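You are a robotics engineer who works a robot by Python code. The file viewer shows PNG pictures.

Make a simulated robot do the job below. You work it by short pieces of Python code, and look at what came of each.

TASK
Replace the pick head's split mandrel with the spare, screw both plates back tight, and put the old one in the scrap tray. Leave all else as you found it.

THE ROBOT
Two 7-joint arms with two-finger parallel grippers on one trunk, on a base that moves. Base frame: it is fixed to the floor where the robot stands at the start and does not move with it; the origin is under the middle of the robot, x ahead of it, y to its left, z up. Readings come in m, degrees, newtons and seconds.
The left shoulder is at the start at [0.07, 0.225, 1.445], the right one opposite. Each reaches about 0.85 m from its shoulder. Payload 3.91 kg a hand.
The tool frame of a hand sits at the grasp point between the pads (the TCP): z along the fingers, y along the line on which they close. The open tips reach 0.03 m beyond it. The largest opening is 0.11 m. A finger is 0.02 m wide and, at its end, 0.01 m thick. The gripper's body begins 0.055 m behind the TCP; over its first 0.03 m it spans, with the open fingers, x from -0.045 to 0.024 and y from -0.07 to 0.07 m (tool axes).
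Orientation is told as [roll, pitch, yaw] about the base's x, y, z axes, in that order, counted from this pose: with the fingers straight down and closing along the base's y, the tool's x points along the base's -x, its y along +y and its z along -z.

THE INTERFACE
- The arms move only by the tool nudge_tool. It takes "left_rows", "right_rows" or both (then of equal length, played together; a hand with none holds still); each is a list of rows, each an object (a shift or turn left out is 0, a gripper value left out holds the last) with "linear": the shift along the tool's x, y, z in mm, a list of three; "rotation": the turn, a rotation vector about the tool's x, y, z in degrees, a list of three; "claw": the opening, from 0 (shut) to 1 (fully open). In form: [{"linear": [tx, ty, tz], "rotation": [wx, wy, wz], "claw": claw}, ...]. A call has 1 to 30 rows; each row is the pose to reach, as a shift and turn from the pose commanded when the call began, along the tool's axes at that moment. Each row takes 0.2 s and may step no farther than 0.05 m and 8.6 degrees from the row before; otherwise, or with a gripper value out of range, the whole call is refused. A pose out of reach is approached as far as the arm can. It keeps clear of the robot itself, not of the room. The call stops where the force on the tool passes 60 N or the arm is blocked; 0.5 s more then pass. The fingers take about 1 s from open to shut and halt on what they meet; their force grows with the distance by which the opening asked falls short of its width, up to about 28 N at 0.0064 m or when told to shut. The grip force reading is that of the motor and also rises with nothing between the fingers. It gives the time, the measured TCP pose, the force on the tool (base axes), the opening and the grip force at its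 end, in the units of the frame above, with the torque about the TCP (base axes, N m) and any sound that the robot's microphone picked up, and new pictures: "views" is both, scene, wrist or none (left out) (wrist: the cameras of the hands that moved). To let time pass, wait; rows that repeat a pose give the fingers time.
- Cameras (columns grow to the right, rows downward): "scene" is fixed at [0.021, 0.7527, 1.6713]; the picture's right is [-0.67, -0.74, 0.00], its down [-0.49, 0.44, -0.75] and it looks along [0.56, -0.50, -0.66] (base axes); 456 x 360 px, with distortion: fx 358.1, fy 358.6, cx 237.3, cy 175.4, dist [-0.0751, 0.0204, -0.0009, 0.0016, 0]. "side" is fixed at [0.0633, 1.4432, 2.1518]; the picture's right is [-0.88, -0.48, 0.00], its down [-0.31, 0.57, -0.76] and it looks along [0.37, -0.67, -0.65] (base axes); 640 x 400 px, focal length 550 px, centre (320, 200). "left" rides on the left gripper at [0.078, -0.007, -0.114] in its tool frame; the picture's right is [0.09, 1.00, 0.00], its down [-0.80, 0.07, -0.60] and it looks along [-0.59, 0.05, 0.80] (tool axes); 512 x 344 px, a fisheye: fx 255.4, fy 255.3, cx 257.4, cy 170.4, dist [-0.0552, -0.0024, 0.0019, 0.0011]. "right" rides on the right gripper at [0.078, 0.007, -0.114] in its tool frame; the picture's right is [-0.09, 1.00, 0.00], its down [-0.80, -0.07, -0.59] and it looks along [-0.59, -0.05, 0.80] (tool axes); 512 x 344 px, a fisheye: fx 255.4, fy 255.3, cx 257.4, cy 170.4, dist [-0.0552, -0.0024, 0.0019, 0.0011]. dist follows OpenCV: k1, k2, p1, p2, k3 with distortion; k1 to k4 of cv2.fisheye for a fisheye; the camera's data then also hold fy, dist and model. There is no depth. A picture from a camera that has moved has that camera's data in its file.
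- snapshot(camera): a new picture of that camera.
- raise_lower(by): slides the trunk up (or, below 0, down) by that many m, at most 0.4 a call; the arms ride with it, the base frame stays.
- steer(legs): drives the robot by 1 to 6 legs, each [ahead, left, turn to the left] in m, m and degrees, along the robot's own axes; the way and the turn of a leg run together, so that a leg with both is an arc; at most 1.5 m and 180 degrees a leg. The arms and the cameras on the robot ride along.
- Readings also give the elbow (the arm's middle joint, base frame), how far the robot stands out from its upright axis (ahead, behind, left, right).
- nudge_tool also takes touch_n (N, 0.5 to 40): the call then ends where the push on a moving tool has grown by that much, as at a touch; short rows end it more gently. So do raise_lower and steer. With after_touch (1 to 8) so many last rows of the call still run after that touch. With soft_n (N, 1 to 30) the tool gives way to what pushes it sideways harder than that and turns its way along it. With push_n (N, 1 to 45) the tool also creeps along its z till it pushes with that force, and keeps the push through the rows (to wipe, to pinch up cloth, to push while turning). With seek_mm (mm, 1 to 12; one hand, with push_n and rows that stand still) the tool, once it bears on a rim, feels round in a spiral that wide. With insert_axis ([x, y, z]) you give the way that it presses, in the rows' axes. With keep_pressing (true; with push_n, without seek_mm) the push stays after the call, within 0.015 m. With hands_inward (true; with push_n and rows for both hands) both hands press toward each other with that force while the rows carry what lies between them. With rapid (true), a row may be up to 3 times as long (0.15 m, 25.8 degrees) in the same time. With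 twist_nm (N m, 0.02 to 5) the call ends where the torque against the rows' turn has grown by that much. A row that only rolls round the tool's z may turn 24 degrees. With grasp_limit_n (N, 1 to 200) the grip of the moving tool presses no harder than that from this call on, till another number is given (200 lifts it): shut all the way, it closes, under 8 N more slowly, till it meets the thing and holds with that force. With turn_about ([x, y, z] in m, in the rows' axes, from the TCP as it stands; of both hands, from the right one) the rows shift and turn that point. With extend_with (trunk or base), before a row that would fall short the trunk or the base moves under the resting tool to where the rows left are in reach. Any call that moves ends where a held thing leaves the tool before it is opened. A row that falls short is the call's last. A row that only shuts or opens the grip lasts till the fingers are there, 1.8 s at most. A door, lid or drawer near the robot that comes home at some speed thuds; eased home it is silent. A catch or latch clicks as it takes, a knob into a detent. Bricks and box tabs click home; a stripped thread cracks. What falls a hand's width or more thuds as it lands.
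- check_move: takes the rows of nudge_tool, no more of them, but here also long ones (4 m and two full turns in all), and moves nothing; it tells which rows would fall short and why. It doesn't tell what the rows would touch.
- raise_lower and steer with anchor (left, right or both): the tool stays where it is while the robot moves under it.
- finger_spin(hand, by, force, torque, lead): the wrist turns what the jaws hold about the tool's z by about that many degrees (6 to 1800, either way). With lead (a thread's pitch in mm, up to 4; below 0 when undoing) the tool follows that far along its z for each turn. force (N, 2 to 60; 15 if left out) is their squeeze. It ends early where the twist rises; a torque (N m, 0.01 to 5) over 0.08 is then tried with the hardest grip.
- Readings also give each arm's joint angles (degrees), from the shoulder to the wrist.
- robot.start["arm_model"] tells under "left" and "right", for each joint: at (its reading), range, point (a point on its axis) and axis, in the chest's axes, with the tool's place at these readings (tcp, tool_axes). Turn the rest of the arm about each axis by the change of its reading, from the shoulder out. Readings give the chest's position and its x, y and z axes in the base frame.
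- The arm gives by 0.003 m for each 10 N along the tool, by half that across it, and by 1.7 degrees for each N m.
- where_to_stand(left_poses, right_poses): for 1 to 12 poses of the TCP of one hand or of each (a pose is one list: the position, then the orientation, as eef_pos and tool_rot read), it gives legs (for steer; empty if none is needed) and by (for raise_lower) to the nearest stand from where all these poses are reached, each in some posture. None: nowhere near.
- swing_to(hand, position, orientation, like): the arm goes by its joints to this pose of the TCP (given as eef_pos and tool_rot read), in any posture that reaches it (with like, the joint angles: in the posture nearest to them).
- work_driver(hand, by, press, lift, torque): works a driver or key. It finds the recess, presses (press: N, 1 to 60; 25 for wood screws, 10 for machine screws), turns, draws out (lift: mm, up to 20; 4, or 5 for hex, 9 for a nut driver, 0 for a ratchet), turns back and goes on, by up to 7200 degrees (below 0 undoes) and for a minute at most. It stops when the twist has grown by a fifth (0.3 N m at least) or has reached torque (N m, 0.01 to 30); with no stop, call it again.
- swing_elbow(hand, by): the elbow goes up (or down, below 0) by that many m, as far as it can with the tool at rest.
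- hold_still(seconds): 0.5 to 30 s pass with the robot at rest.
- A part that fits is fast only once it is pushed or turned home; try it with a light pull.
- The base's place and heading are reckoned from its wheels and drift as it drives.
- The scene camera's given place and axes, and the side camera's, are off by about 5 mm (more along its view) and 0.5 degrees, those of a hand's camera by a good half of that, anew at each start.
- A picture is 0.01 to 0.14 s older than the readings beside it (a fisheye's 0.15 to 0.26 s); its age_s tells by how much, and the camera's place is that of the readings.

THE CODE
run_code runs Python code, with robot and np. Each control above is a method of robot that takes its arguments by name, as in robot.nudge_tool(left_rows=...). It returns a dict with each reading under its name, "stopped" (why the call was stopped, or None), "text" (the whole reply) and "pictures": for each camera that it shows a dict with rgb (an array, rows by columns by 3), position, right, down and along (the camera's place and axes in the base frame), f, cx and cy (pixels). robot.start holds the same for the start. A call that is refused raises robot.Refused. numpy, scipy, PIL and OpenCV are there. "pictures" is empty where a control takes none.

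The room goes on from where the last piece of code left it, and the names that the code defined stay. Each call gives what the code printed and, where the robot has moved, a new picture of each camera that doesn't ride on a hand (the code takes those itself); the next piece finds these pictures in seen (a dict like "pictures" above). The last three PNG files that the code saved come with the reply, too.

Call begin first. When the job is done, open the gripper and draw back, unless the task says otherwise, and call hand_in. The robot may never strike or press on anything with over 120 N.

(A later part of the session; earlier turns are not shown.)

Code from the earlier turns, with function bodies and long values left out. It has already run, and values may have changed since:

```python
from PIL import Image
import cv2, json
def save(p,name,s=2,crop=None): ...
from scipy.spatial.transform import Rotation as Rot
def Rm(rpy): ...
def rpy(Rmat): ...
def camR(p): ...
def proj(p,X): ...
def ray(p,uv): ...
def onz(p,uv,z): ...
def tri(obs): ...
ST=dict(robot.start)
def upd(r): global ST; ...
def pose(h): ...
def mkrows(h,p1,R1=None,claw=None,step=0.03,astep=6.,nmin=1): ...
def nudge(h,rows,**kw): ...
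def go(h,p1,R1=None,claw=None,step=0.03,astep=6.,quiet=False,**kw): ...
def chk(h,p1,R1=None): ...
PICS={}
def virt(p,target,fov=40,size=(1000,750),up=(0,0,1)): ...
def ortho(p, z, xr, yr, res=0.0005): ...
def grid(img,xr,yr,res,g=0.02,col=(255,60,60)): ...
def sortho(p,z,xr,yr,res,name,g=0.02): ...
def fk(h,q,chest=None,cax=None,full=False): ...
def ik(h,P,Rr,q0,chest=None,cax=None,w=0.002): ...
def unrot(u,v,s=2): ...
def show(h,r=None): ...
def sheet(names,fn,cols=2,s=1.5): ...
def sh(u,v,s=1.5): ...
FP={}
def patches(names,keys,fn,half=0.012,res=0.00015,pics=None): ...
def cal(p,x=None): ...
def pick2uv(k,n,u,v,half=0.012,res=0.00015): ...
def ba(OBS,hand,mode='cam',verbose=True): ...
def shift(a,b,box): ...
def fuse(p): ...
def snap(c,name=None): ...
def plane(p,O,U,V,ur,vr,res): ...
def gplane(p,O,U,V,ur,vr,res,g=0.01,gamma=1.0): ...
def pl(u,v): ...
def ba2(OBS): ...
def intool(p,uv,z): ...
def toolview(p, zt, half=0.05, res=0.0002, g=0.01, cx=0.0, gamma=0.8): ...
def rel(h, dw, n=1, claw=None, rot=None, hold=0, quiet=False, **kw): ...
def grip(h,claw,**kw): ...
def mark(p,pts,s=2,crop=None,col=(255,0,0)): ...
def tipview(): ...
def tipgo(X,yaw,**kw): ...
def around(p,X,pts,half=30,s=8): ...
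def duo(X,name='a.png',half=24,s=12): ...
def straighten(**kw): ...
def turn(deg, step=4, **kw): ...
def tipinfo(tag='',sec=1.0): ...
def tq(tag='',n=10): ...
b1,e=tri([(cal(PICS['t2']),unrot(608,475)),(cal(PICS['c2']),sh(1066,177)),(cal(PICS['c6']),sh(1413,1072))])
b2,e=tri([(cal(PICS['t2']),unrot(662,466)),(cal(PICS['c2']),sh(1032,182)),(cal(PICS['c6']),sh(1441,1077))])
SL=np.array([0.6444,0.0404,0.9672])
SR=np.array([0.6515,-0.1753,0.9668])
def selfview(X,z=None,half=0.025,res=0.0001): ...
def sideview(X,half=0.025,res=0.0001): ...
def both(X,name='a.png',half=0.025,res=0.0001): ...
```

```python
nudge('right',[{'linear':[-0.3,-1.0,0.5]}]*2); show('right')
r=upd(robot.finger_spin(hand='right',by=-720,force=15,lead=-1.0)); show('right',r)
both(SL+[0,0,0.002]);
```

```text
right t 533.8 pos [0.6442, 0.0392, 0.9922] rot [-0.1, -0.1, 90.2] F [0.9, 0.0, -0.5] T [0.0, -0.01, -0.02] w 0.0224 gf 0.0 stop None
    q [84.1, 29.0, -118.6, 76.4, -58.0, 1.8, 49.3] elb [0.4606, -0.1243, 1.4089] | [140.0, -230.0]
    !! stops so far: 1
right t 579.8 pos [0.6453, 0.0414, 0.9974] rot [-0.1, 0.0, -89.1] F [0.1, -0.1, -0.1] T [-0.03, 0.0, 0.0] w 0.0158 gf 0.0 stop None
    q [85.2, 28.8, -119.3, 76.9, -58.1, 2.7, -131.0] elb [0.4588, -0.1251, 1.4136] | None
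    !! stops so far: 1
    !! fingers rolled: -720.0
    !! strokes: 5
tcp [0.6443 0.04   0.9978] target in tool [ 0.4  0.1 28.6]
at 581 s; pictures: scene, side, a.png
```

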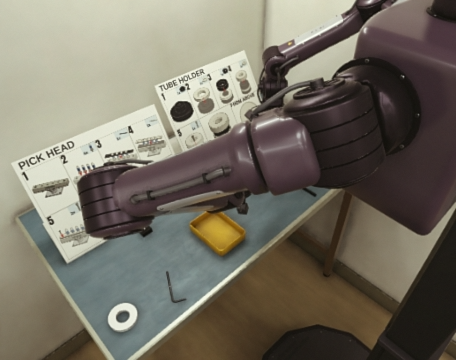

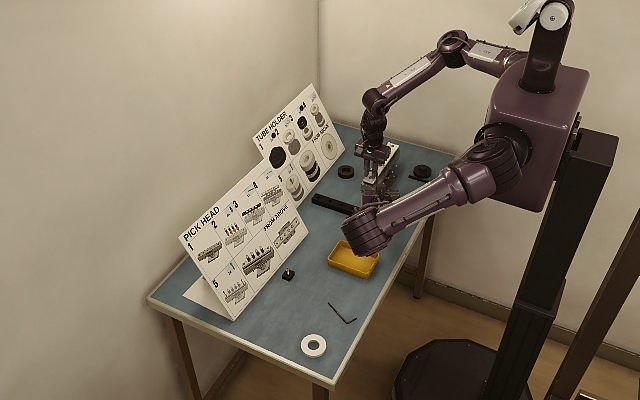

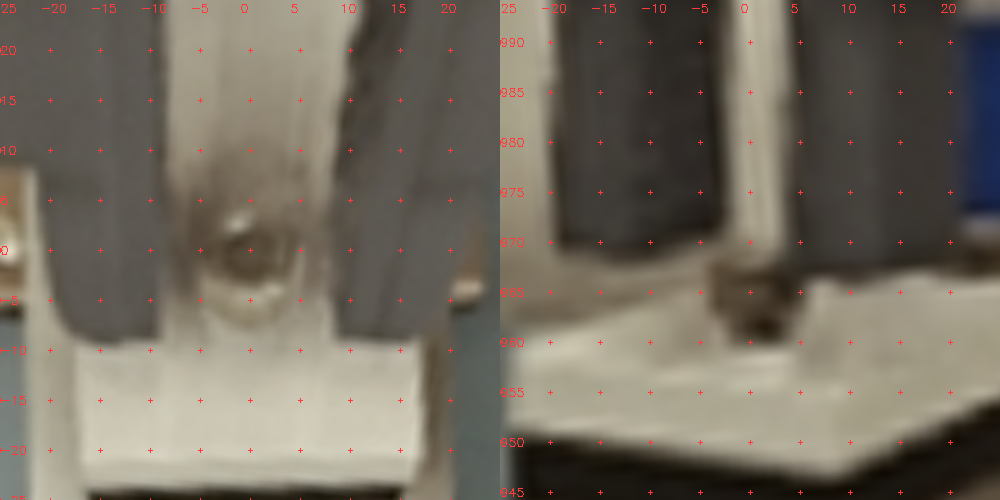

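```python
rel('right',[-0.3,0,-5.5],3,hold=1)
r=upd(robot.finger_spin(hand='right',by=-720,force=15,lead=-1.0)); show('right',r)
both(SL+[0,0,0.004]);
```

```text
right t 581.8 pos [0.6447, 0.04, 0.991] rot [-0.1, -0.1, -89.0] F [-0.9, -0.7, 0.5] T [0.0, 0.0, 0.0] w 0.0158 gf 0.1 stop None
    q [84.5, 28.5, -119.5, 76.1, -57.6, 2.6, -131.3] elb [0.4614, -0.1249, 1.4094] | [320.0, -50.0]
    !! stops so far: 1
right t 635.4 pos [0.6446, 0.0388, 0.997] rot [-0.3, 0.4, -88.8] F [0.0, 0.5, 0.6] T [0.01, 0.01, -0.03] w 0.0155 gf 0.1 stop None
    q [75.4, 32.1, -102.1, 74.3, -67.3, -6.3, -139.0] elb [0.4481, -0.1415, 1.3763] | None
    !! stops so far: 1
    !! fingers rolled: -720.0
    !! strokes: 5
tcp [0.6442 0.0386 0.9977] target in tool [ 1.5  0.3 26.5]
at 636 s; pictures: scene, side, a.png
```

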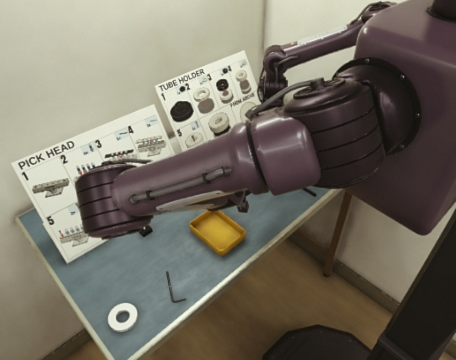

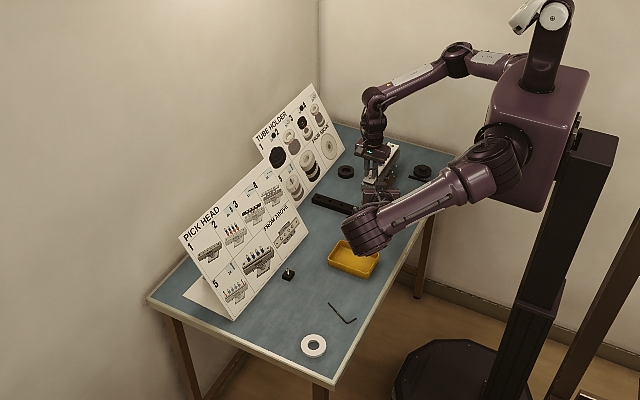

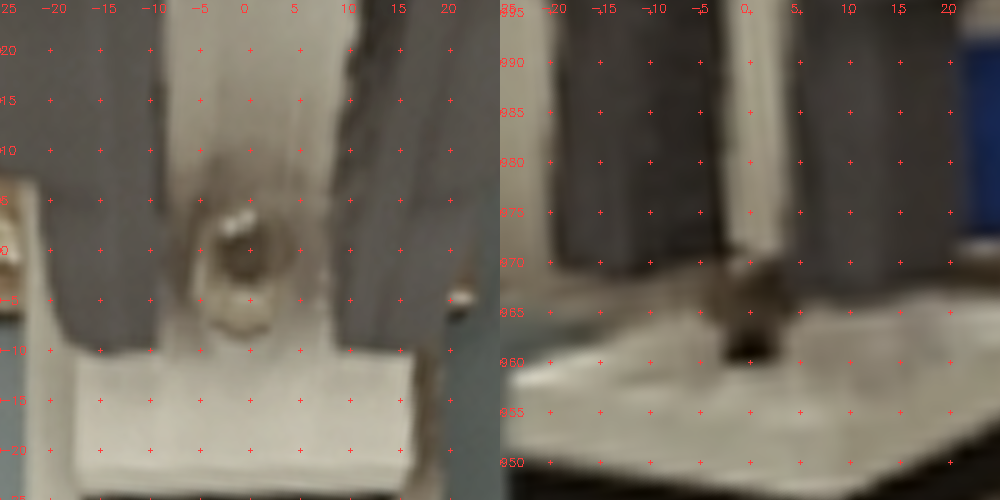

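```python
def spin_out(S,ztcp,by=-720):
    p=snap('right')
    d=(np.array([S[0],S[1],ztcp])-p['tcp'])*1000; d[:2]*=0.7
    rel('right',d,3,hold=1,quiet=True)
    r=upd(robot.finger_spin(hand='right',by=by,force=15,lead=-1.0)); show('right',r)
    return r
r=spin_out(SL,0.992)
both(SL+[0,0,0.006]);
```

```text
right t 652.9 pos [0.6445, 0.0396, 1.0004] rot [-0.3, 0.5, -58.4] F [-0.6, 0.4, 0.0] T [0.02, -0.01, -0.01] w 0.0089 gf 19.8 stop it has come off its thread and is still held
    q [77.7, 31.5, -105.6, 74.7, -65.9, -4.1, -167.9] elb [0.4503, -0.1361, 1.3848] | None
    !! stops so far: 1
    !! fingers rolled: -210.0
    !! strokes: 2
    !! stopped: it has come off its thread and is still held
tcp [0.6445 0.0394 0.9996] target in tool [ 0.6  0.5 26.4]
at 654 s; pictures: scene, side, a.png
```

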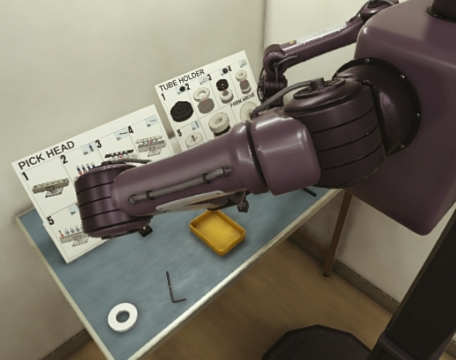

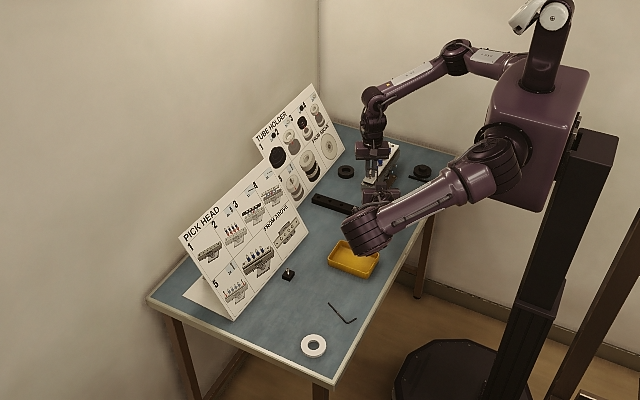

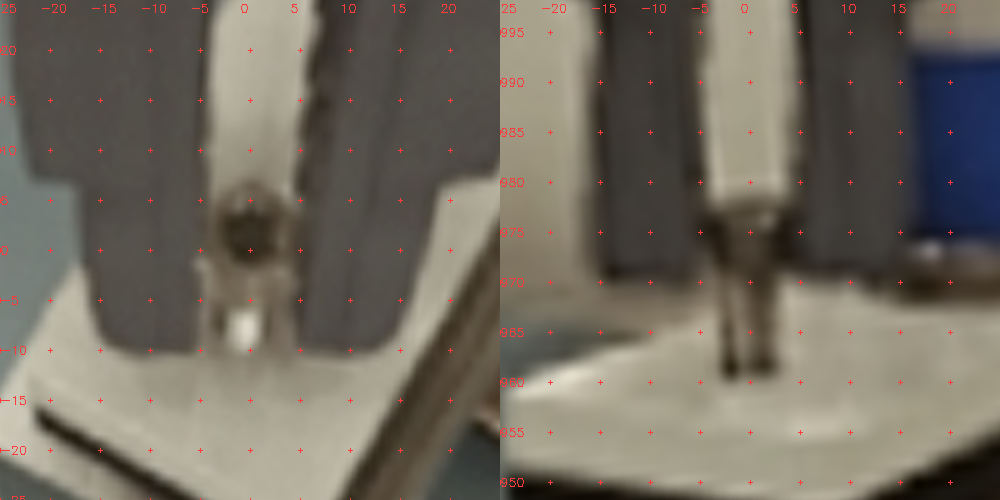

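```python
r=rel('right',[0,0,-5],8,touch_n=2)
grip('right',0.2)
a=both(SL+[0,0,0.005],None)
rel('right',[0,0,60],4,quiet=True)
go('right',[SL[0],SL[1],1.06],[0,0,180],astep=8,quiet=True)
go('right',[SR[0],SR[1],1.06],[0,0,90],astep=8,quiet=True)
go('right',[SR[0],SR[1],1.005],[0,0,90],claw=0.2,step=0.012)
b=both(SR,None)
Image.fromarray(np.vstack([a,b])).save('a.png')
```

```text
right t 655.7 pos [0.6452, 0.0395, 0.995] rot [-0.3, 0.6, -58.4] F [-0.2, 0.2, -0.9] T [-0.02, 0.02, 0.01] w 0.0089 gf 20.0 stop None
    q [77.2, 31.4, -105.8, 74.1, -65.4, -4.1, -168.2] elb [0.4503, -0.139, 1.3799] | [350.0, -20.0]
    !! stops so far: 1
right t 656.7 pos [0.6452, 0.0394, 0.9952] rot [-0.3, 0.6, -58.4] F [0.2, -0.7, -0.3] T [-0.06, 0.02, 0.04] w 0.0214 gf 0.1 stop None
    q [77.2, 31.3, -105.8, 74.1, -65.4, -4.0, -168.3] elb [0.4503, -0.139, 1.3799] | [350.0, -20.0]
    !! stops so far: 1
tcp [0.6452 0.0391 0.9947] target in tool [ 1.3  0.1 22.5]
right t 667.6 pos [0.6512, -0.1749, 1.0051] rot [0.2, 0.1, 90.3] F [-0.1, 0.2, 0.0] T [0.03, 0.0, 0.0] w 0.0214 gf 0.1 stop None
    q [70.7, 50.8, -92.3, 62.7, -69.0, -3.0, 11.4] elb [0.3839, -0.2163, 1.3771] | [170.0, -200.0]
    !! stops so far: 1
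tcp [ 0.651  -0.1754  1.0054] target in tool [-0.2 -0.7 38.6]
at 669 s; pictures: scene, side, a.png
```

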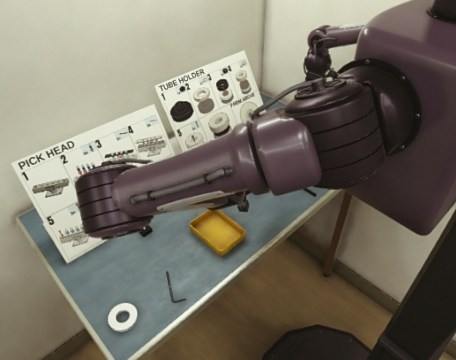

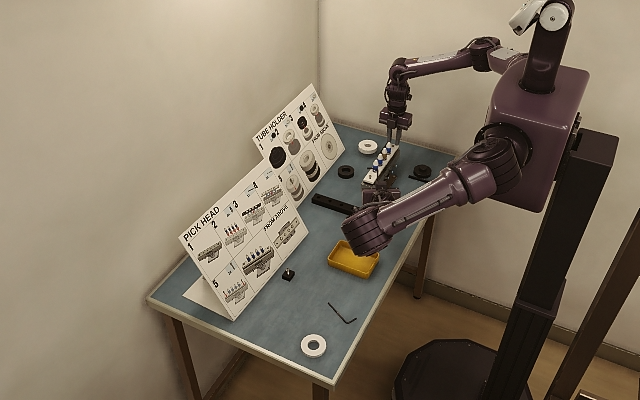

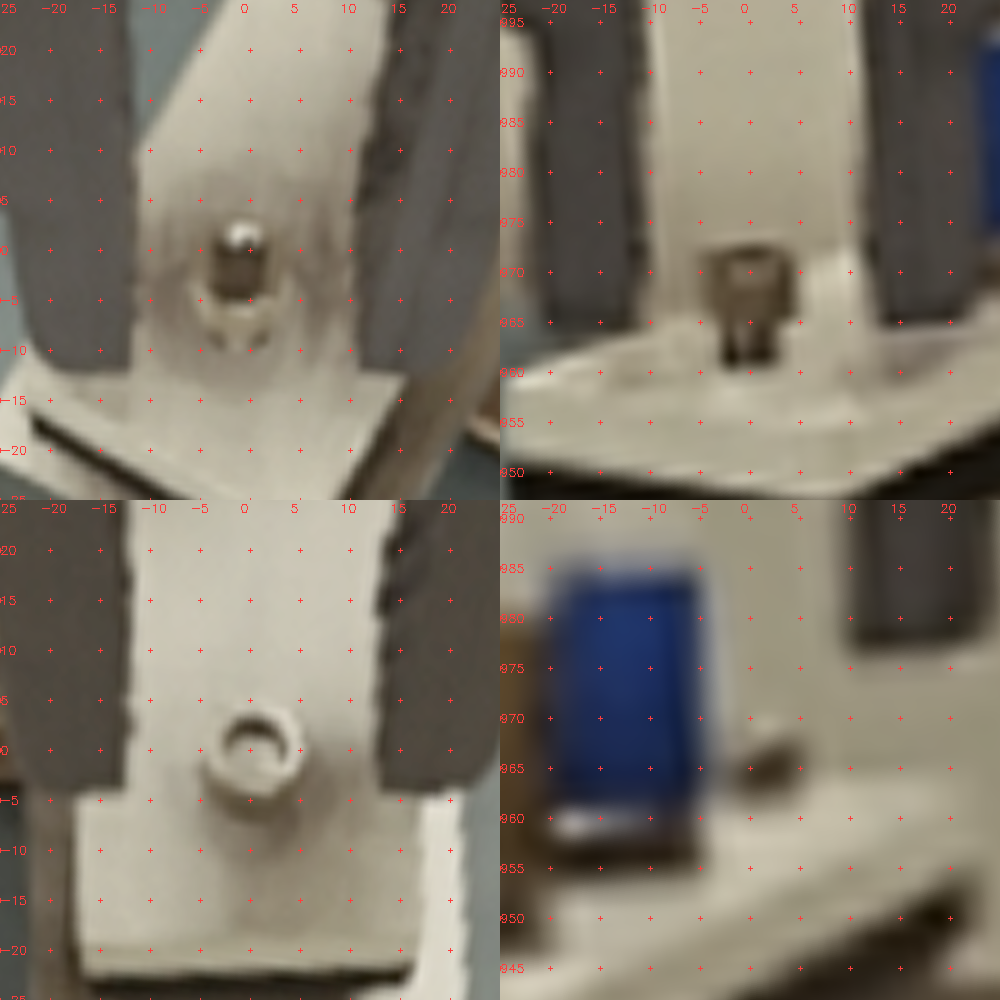

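```python
nudge('right',[{'linear':[0,-0.4,4]},{'linear':[0,-0.4,9]}])
r=rel('right',[0,0,-9],12,touch_n=3)
rel('right',[0,0,0.6],1,quiet=True)
r=upd(robot.finger_spin(hand='right',by=-600,force=15,lead=-1.0)); show('right',r)
a=both(SR+[0,0,0.002],None)
r=spin_out(SR,0.9915,-720)
b=both(SR+[0,0,0.004],None)
Image.fromarray(np.vstack([a,b])).save('a.png')
```

```text
right t 672.0 pos [0.6517, -0.1755, 0.9898] rot [0.2, 0.1, 90.3] F [-0.8, 0.4, 1.2] T [0.0, 0.01, 0.01] w 0.0214 gf 0.1 stop stopped in row 11 (right hand): the force on the tool changed by as much as was asked; the commanded pose now lies on the row's line, as far along as the tool got
    q [69.1, 49.4, -92.6, 60.3, -67.3, -2.8, 10.5] elb [0.3859, -0.2095, 1.3684] | [180.0, -200.0]
    !! stops so far: 1
    !! stopped in row 11 (right hand): the force on the tool changed by as much as was asked; the commanded pose now lies on the row's line, as far along as the tool got
right t 718.1 pos [0.6509, -0.1754, 0.9938] rot [0.3, 0.4, 150.2] F [-0.5, 0.2, -0.1] T [0.01, -0.01, 0.03] w 0.0166 gf 0.0 stop None
    q [64.4, 50.1, -83.1, 60.7, -70.2, -8.4, -52.0] elb [0.3807, -0.2178, 1.3575] | None
    !! stops so far: 1
    !! fingers rolled: -600.0
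    !! strokes: 5
tcp [ 0.6509 -0.1748  0.9939] target in tool [ 0.5  0.1 25.1]
right t 777.6 pos [0.6509, -0.1748, 0.9968] rot [0.2, 1.1, 151.0] F [-0.4, -0.6, 0.4] T [-0.01, 0.04, 0.02] w 0.0157 gf 0.1 stop None
    q [57.3, 49.8, -69.4, 60.5, -73.8, -15.8, -56.5] elb [0.3676, -0.2132, 1.3377] | None
    !! stops so far: 1
    !! fingers rolled: -720.0
    !! strokes: 6
tcp [ 0.6506 -0.1741  0.996 ] target in tool [ 0.9  0.6 25.2]
at 779 s; pictures: scene, side, a.png
```

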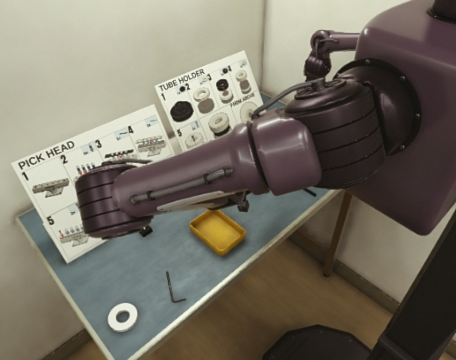

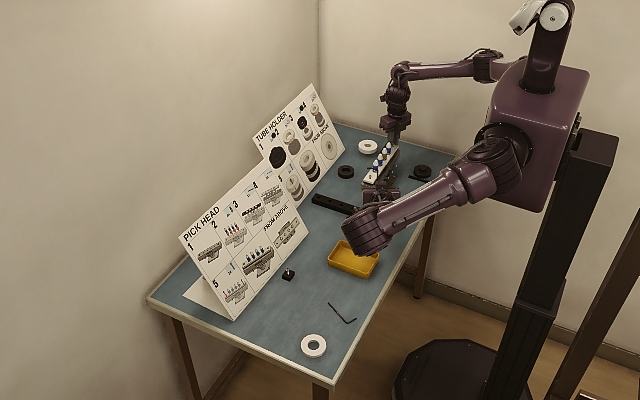

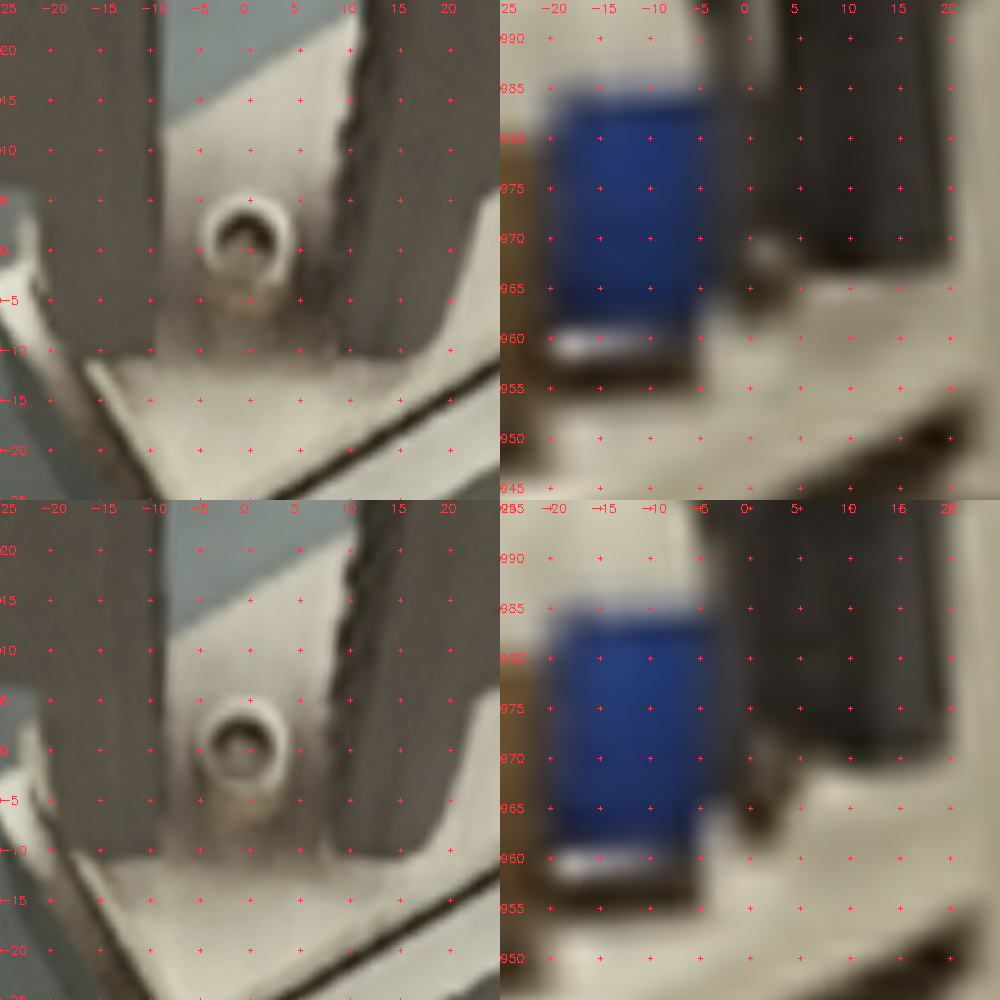

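```python
def level(about=(0,0,0.027),yaw=None,h='right'):
    p=snap(h); Rr=p['R']; yw=rpy(Rr)[2] if yaw is None else yaw
    w=Rot.from_matrix(Rr.T@Rm([0,0,yw])).as_rotvec(degrees=True); n=max(2,int(np.ceil(np.linalg.norm(w)/6)))
    return nudge(h,[{'rotation':(w*i/n).tolist()} for i in list(range(1,n+1))+[n]],turn_about=list(about))
level()
r=spin_out(SR,0.9925,-720)
both(SR+[0,0,0.008]);
```

```text
right t 801.1 pos [0.6522, -0.175, 0.9996] rot [-0.4, 0.2, -88.7] F [0.3, 0.4, 0.9] T [0.0, -0.02, 0.01] w 0.0086 gf 19.1 stop it has come off its thread and is still held
    q [68.8, 50.1, -89.9, 60.9, -69.4, -3.8, -171.2] elb [0.384, -0.2115, 1.3673] | None
    !! stops so far: 1
    !! fingers rolled: -300.0
    !! strokes: 3
    !! stopped: it has come off its thread and is still held
tcp [ 0.6519 -0.1753  0.9998] target in tool [-0.  -0.3 25. ]
at 802 s; pictures: scene, side, a.png
```

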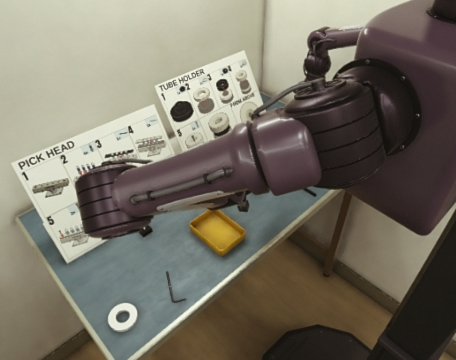

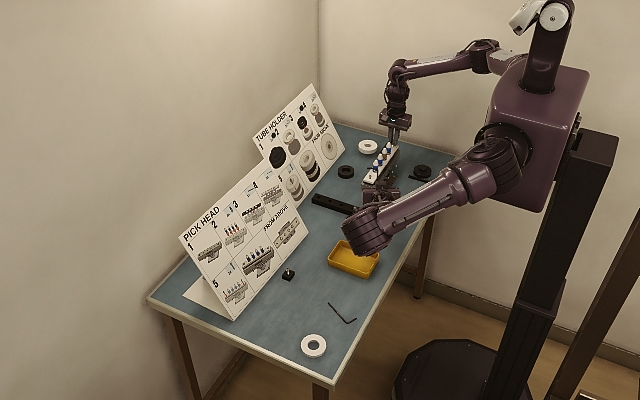

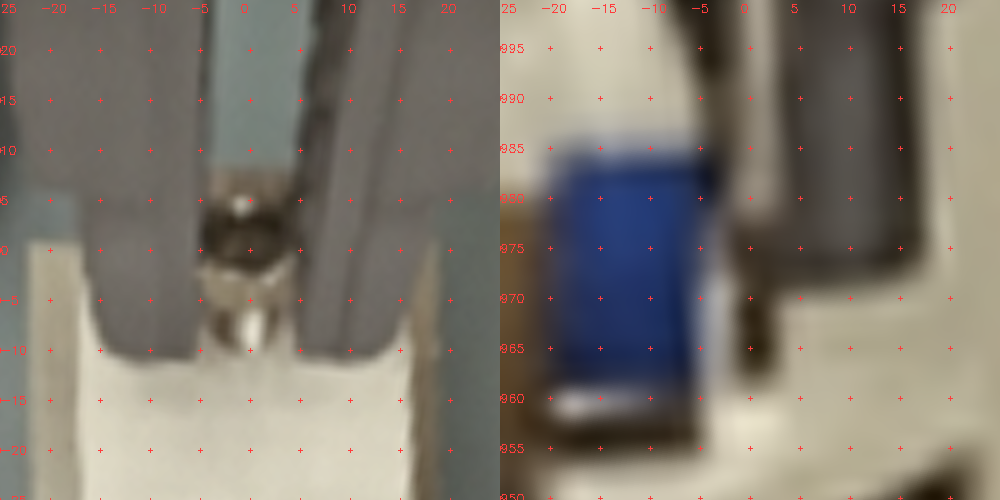

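```python
r=rel('right',[0,0,-5],8,touch_n=2,quiet=True); print(r['stopped'])
grip('right',0.2)
rel('right',[0,0,60],4,quiet=True)
PC=(SL+SR)/2; PYAW=90+np.degrees(np.arctan2(SR[0]-SL[0],SL[1]-SR[1])); print(PC,PYAW)
go('right',[0.65,-0.12,1.06],[0,0,180],astep=8,quiet=True)
go('right',[PC[0],PC[1],1.06],[0,0,PYAW],claw=0.55,astep=8)
p=snap('right','pl0')
go('right',[PC[0],PC[1],1.0],[0,0,PYAW],claw=0.55,step=0.015)
p=snap('right','pl1'); print(p['tcp'])
Image.fromarray(gplane(cal(p),p['tcp']+p['R'][:,2]*(p['tcp'][2]-0.961),-p['R'][:,1],-p['R'][:,0],(-0.05,0.05),(-0.11,0.07),0.0002,0.01)).save('a.png')
pL=snap('left'); save(pL['rgb'][::-1,::-1],'b.png',3,(130,130,430,344))
```

```text
stopped in row 8 (right hand): the force on the tool changed by as much as was asked; the commanded pose now lies on the row's line, as far along as the tool got
right t 805.6 pos [0.653, -0.1766, 0.9961] rot [-0.3, 0.1, -88.7] F [-0.6, -0.6, -0.2] T [0.03, -0.03, 0.01] w 0.0217 gf 0.0 stop None
    q [68.4, 49.6, -90.1, 60.1, -68.8, -3.8, -171.5] elb [0.3867, -0.2107, 1.3635] | [360.0, 0.0]
    !! stops so far: 1
[ 0.648  -0.0675  0.967 ] 91.88527219099214
right t 813.0 pos [0.6481, -0.0677, 1.0596] rot [0.1, -0.2, 91.9] F [-1.7, -0.4, -0.1] T [0.01, -0.01, 0.01] w 0.0605 gf 0.0 stop None
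    q [76.9, 47.6, -91.8, 78.7, -76.8, -6.3, 28.8] elb [0.4047, -0.2053, 1.3926] | [140.0, -220.0]
    !! stops so far: 1
right t 814.7 pos [0.6497, -0.0677, 1.0003] rot [0.0, 0.1, 91.8] F [-0.5, 0.0, 0.6] T [0.0, -0.02, 0.02] w 0.0605 gf 0.1 stop None
    q [71.2, 44.2, -93.6, 72.3, -69.7, -8.0, 25.3] elb [0.4069, -0.1908, 1.3676] | [160.0, -220.0]
    !! stops so far: 1
[ 0.6496 -0.0677  1.0014]
at 816 s; pictures: scene, side, a.png, b.png
```

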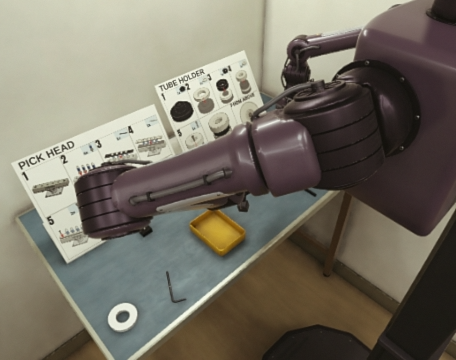

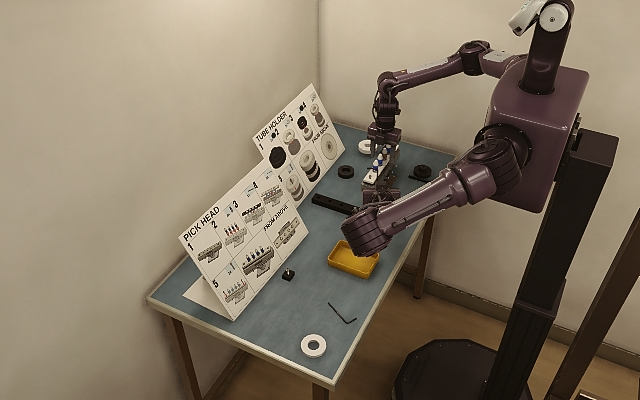

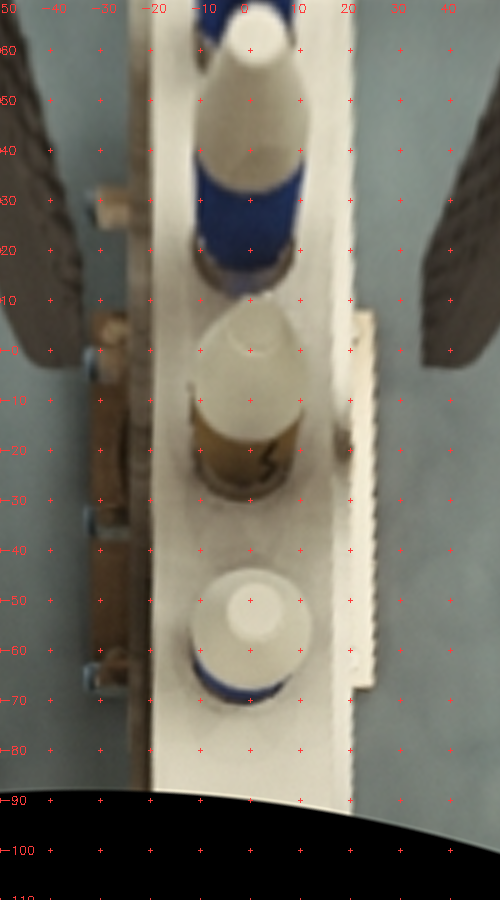

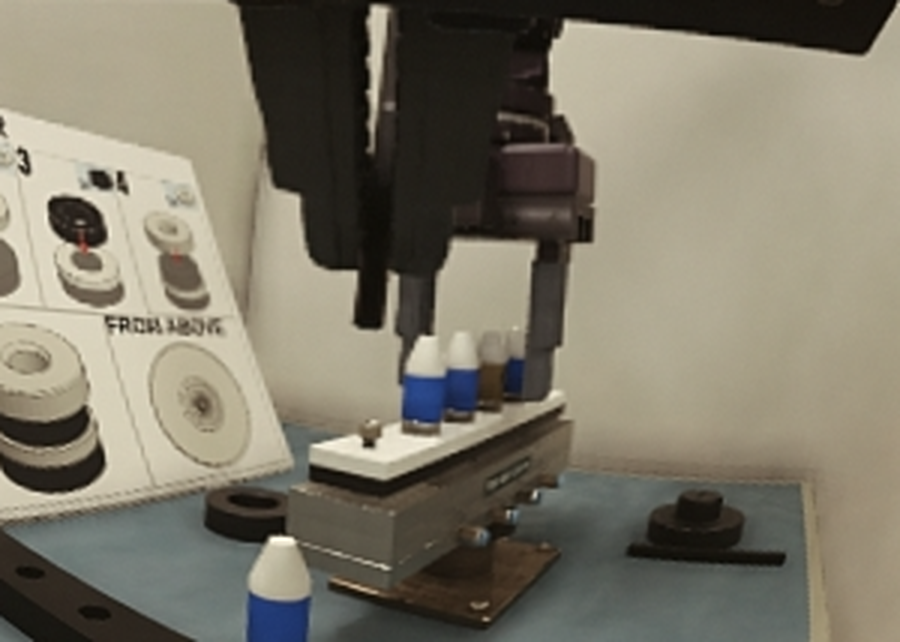

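```python
nudge('right',[{'linear':[0,1.4,0],'claw':0.40}]*3)
r=nudge('right',[{'linear':[0,0,4*i]} for i in range(1,6)],touch_n=3); show('right',r)
r=rel('right',[0,0,-12],16,touch_n=3)
p=snap('right'); print(p['tcp']); ZBODY=p['tcp'][2]-0.03
def plateview(p,z,vr=(-0.11,0.07)):
    return gplane(cal(p),p['tcp']+p['R'][:,2]*(p['tcp'][2]-z),-p['R'][:,1],-p['R'][:,0],(-0.04,0.04),vr,0.0002,0.01)
Image.fromarray(plateview(p,0.961)).save('a.png')
pL=snap('left'); save(pL['rgb'][::-1,::-1],'b.png',5,(200,200,360,344))
```

```text
right t 817.8 pos [0.6479, -0.0676, 0.9793] rot [0.0, 0.1, 91.8] F [-0.7, -1.3, 0.1] T [0.0, 0.03, 0.01] w 0.0437 gf 0.1 stop None
    q [69.1, 43.0, -94.2, 70.0, -67.1, -8.2, 24.1] elb [0.41, -0.1857, 1.3569] | [160.0, -220.0]
    !! stops so far: 1
right t 821.9 pos [0.6487, -0.0673, 0.9684] rot [0.0, 0.1, 91.8] F [-0.1, 0.3, 0.4] T [0.02, -0.02, -0.01] w 0.0437 gf 0.0 stop stopped in row 16 (right hand): the force on the tool changed by as much as was asked; the commanded pose now lies on the row's line, as far along as the tool got
    q [68.1, 42.1, -94.4, 68.3, -66.0, -8.1, 23.3] elb [0.4093, -0.1848, 1.3531] | [160.0, -220.0]
    !! stops so far: 1
    !! stopped in row 16 (right hand): the force on the tool changed by as much as was asked; the commanded pose now lies on the row's line, as far along as the tool got
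[ 0.6484 -0.0673  0.9696]
at 823 s; pictures: scene, side, a.png, b.png
```

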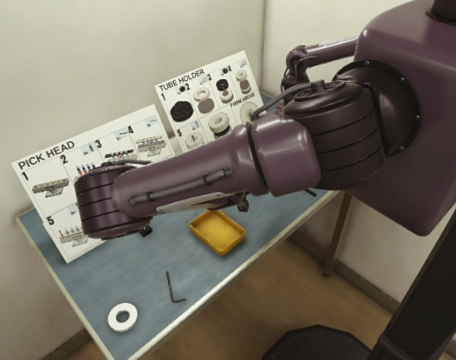

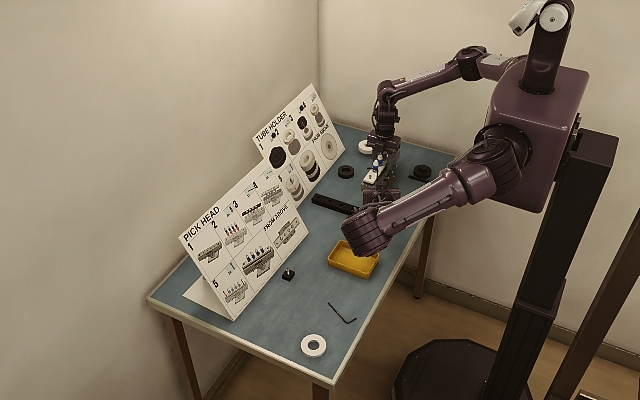

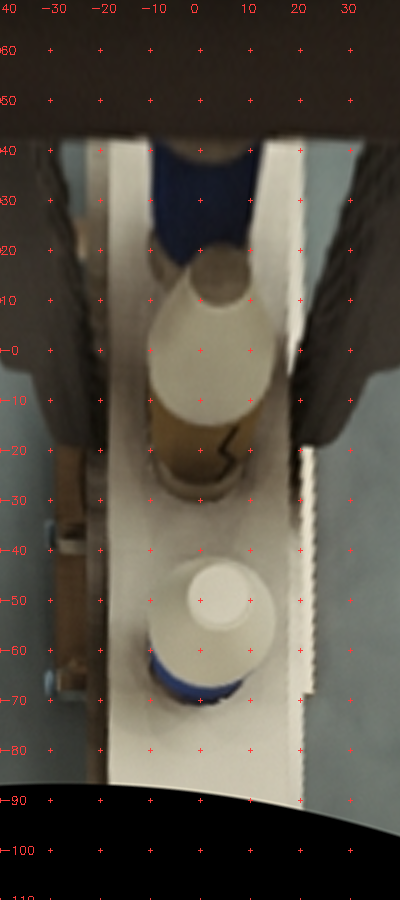

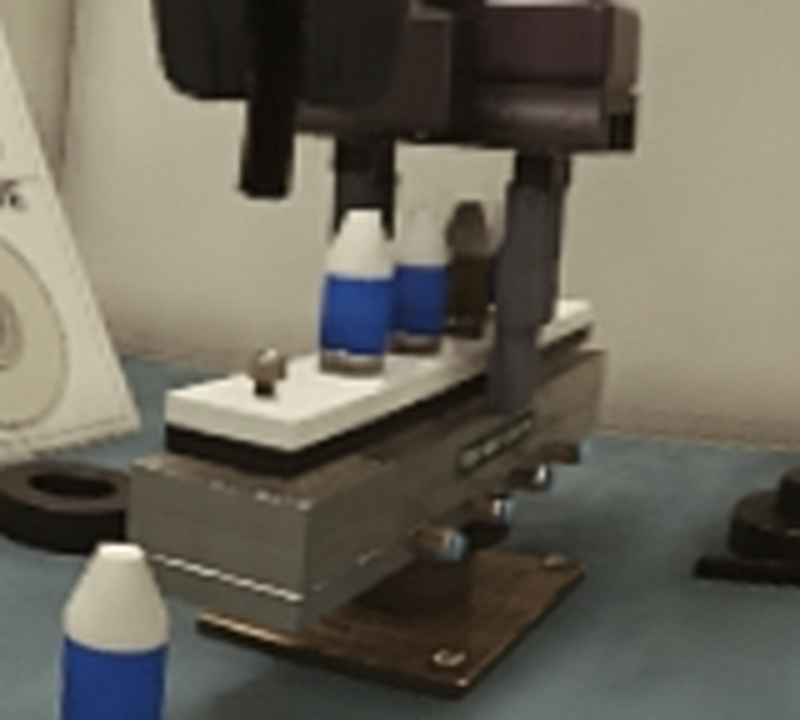

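```python
rel('right',[0,0,2.5],1,quiet=True)
grip('right',0.0,grasp_limit_n=200)
p=snap('right','pg'); PGRIP=(p['tcp'].copy(),p['R'].copy()); print(p['tcp'],rpy(p['R']),ST['right_force'])
for dz,n in((3,4),(5,6),(6,6)):
    r=rel('right',[0,0,dz],n,touch_n=7,quiet=True)
    r=upd(robot.hold_still(seconds=0.8)); print(r['right_eef_pos'],r['right_force'],r['right_wrist_torque'],r['right_grip_width'])
    if abs(r['right_force'][2])>6: break
pL=snap('left'); save(pL['rgb'][::-1,::-1],'b.png',5,(200,200,360,344))
```

```text
right t 825.1 pos [0.647, -0.0686, 0.9724] rot [0.0, 0.1, 91.8] F [-0.5, 0.8, -0.2] T [-0.02, -0.04, 0.0] w 0.036 gf 28.0 stop None
    q [68.3, 42.4, -94.3, 68.5, -66.3, -8.1, 23.3] elb [0.4074, -0.1835, 1.3531] | [160.0, -220.0]
    !! stops so far: 1
[ 0.6473 -0.0681  0.9724] [-0.014   0.0979 91.7658] [0.9, -0.2, -0.5]
[0.6496, -0.0686, 0.9766] [0.0, -0.4, -1.3] [-0.02, 0.01, -0.03] 0.036
[0.648, -0.0683, 0.9778] [1.4, -0.3, -6.4] [0.06, -0.03, -0.02] 0.036
at 830 s; pictures: scene, side, b.png
```

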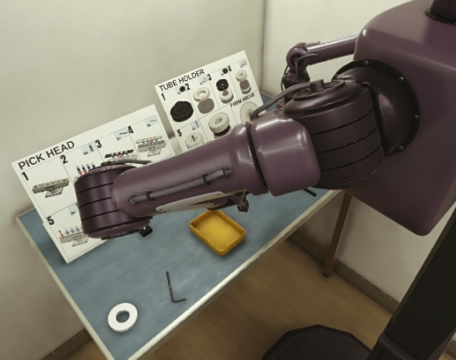

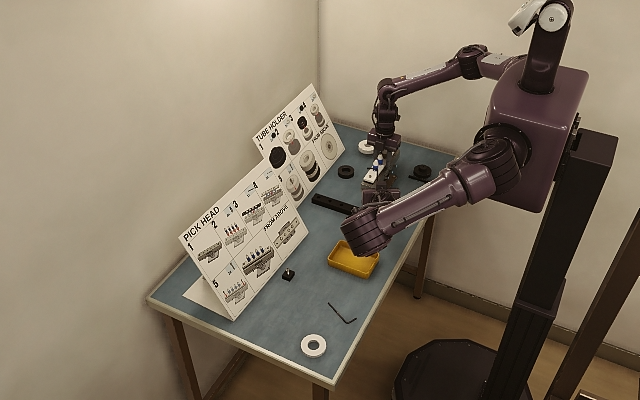

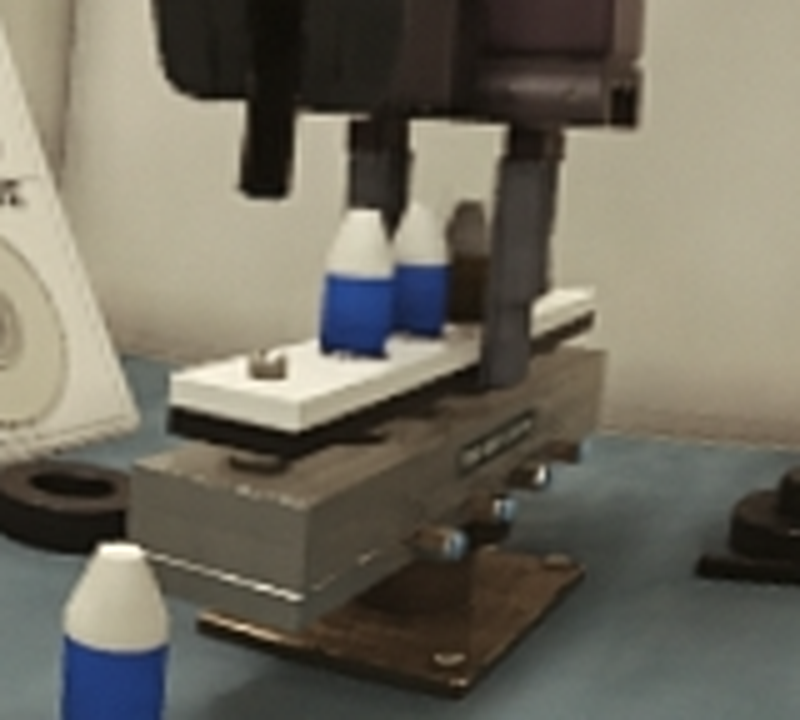

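```python
for i in range(2):
    r=rel('right',[0,0,0.8],2,quiet=True)
    r=upd(robot.hold_still(seconds=0.8)); print(r['right_eef_pos'],r['right_force'],r['right_wrist_torque'],r['right_grip_width'])
pL=snap('left'); save(pL['rgb'][::-1,::-1],'b.png',5,(200,200,360,344))
```

```text
[0.6483, -0.0685, 0.9778] [-0.7, 0.3, -6.0] [-0.02, 0.03, 0.01] 0.036
[0.6483, -0.069, 0.9797] [0.2, 0.0, -2.7] [0.01, 0.01, 0.0] 0.036
at 834 s; pictures: scene, side, b.png
```

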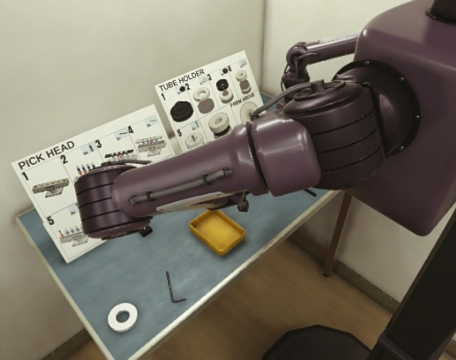

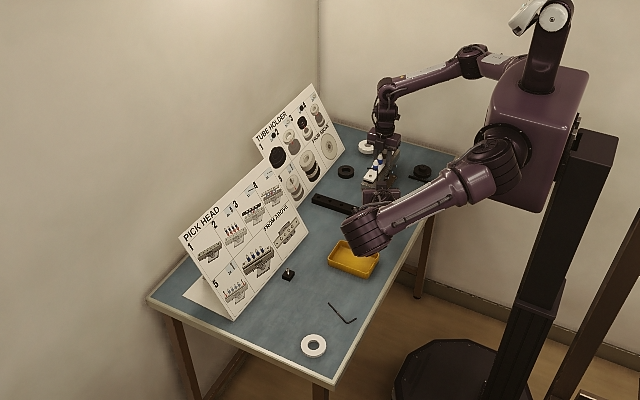

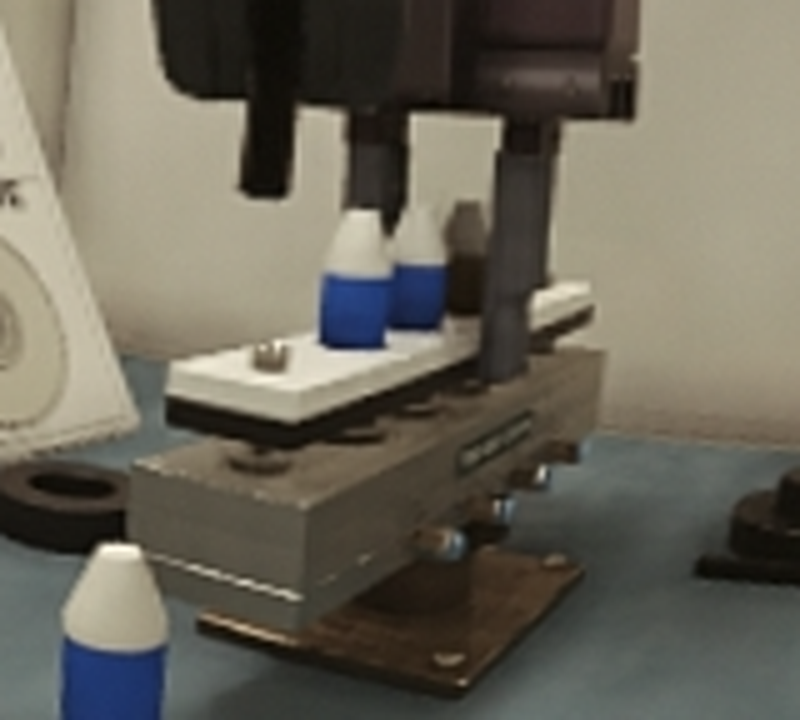

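```python
ims=[]
for k in range(6):
    r=rel('right',[0,0,12],10,touch_n=5,quiet=True)
    st=r['stopped']
    r=upd(robot.hold_still(seconds=0.6)); print(r['right_eef_pos'],r['right_force'],r['right_wrist_torque'],r['right_grip_width'],st)
    pL=snap('left'); ims.append(cv2.resize(pL['rgb'][::-1,::-1][180:330,210:350],None,fx=3,fy=3,interpolation=cv2.INTER_CUBIC))
    if st or abs(r['right_force'][2])>6: break
while len(ims)<6: ims.append(np.zeros_like(ims[0]))
Image.fromarray(np.vstack([np.hstack(ims[:3]),np.hstack(ims[3:])])).save('a.png')
p=snap('right','pup'); save(p['rgb'][::-1,::-1],'b.png',2)
```

```text
[0.6473, -0.0677, 0.9937] [-0.7, 0.0, -2.9] [-0.01, -0.01, 0.01] 0.036 None
[0.648, -0.0675, 1.0062] [0.4, -0.4, -1.6] [0.0, 0.0, 0.0] 0.036 None
[0.6473, -0.067, 1.0173] [0.7, 0.3, -2.5] [-0.01, 0.0, 0.0] 0.036 None
[0.649, -0.0679, 1.0287] [0.0, 0.5, -2.7] [0.0, 0.0, -0.02] 0.036 None
[0.6489, -0.0669, 1.0405] [0.7, -0.6, -1.7] [0.01, 0.01, 0.0] 0.036 None
[0.6474, -0.0675, 1.0526] [-0.3, 0.2, -2.9] [0.01, -0.02, -0.02] 0.036 None
at 855 s; pictures: scene, side, a.png, b.png
```

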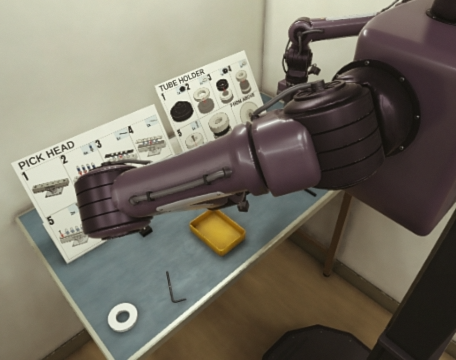

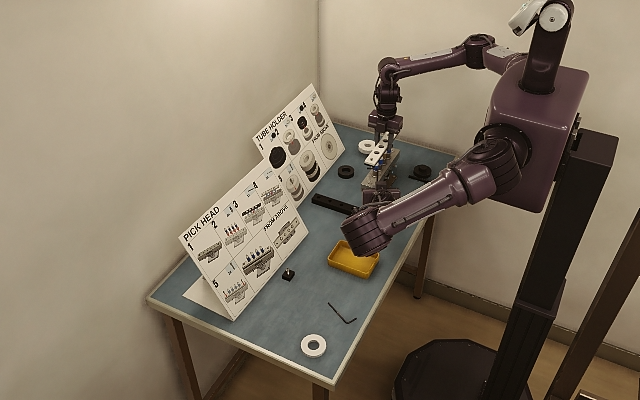

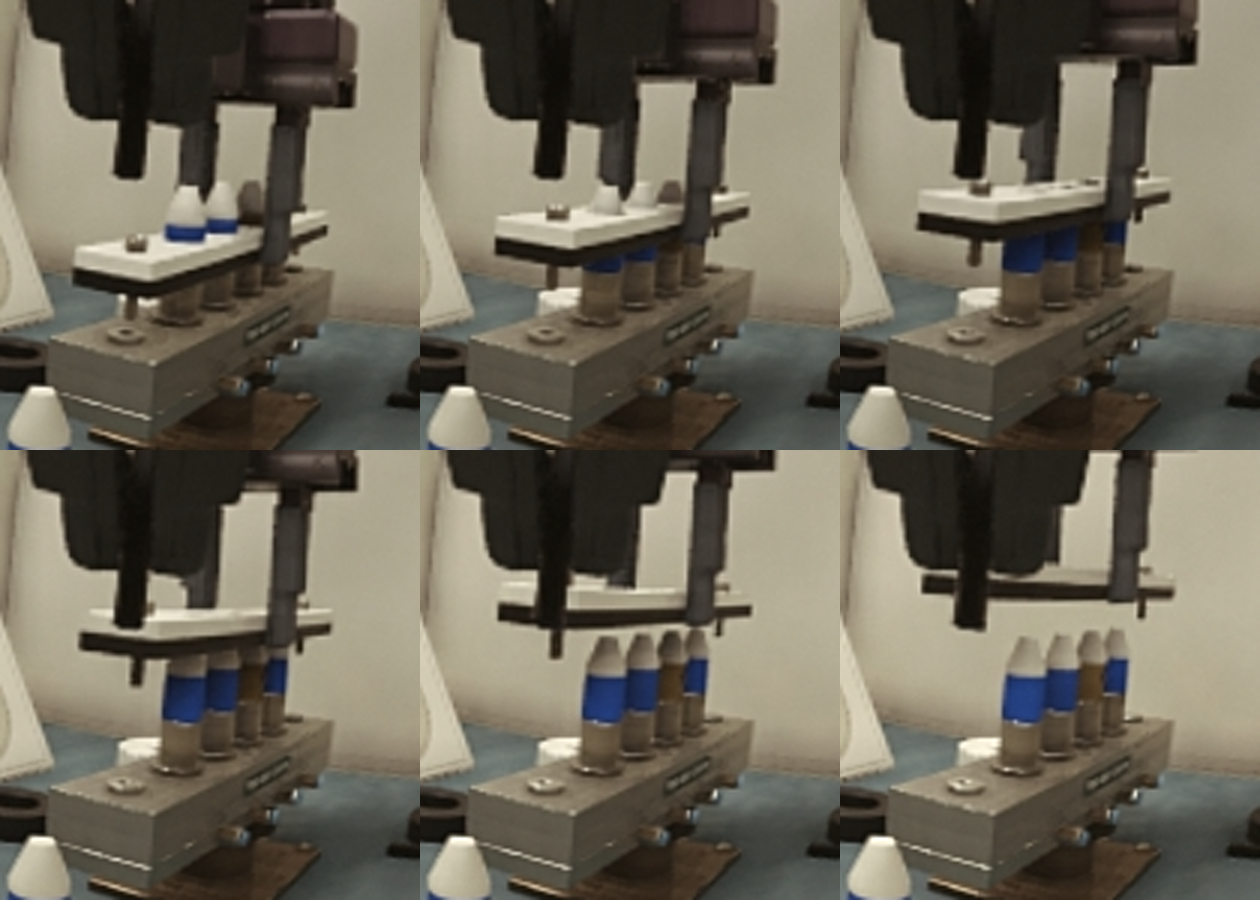

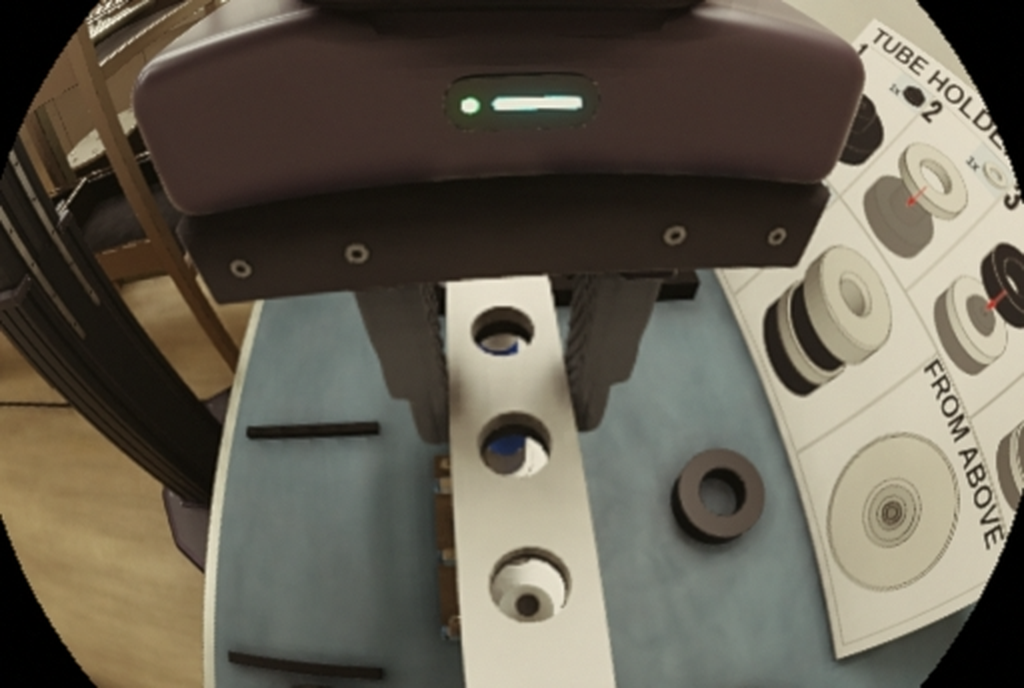

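```python
rel('right',[0,0,10],2,quiet=True)
go('right',[0.479,-0.066,1.05],[0,0,89],step=0.015,quiet=True)
go('right',[0.479,-0.066,0.925],[0,0,89],step=0.012)
p=snap('right','pr1'); save(p['rgb'][::-1,::-1],'b.png',2); print(p['tcp'])
im=ortho(cal(p),0.866,(0.42,0.62),(-0.26,0.06),0.0003); im=grid(im,(0.42,0.62),(-0.26,0.06),0.0003)
pts=np.array([p['tcp']+p['R']@[a*0.125,b*0.018,0] for a,b in((1,1),(1,-1),(-1,-1),(-1,1))])
cv2.polylines(im,[np.stack([(0.06-pts[:,1])/0.0003,(0.62-pts[:,0])/0.0003],1).astype(np.int32)],True,(0,255,0),1)
for a in(1,-1):
    q=p['tcp']+p['R']@[a*0.108,0,0]; cv2.circle(im,(int((0.06-q[1])/0.0003),int((0.62-q[0])/0.0003)),10,(0,255,0),1)
Image.fromarray(im).save('a.png')
```

```text
right t 861.4 pos [0.479, -0.0694, 0.9245] rot [-0.2, 0.2, 89.2] F [-0.2, 0.5, -3.1] T [0.0, -0.02, 0.01] w 0.036 gf 28.1 stop None
    q [58.9, 61.3, -102.7, 100.6, -51.9, -21.5, 34.5] elb [0.3277, -0.2542, 1.3589] | [140.0, -220.0]
    !! stops so far: 1
[ 0.4789 -0.0682  0.9252]
at 862 s; pictures: scene, side, b.png, a.png
```

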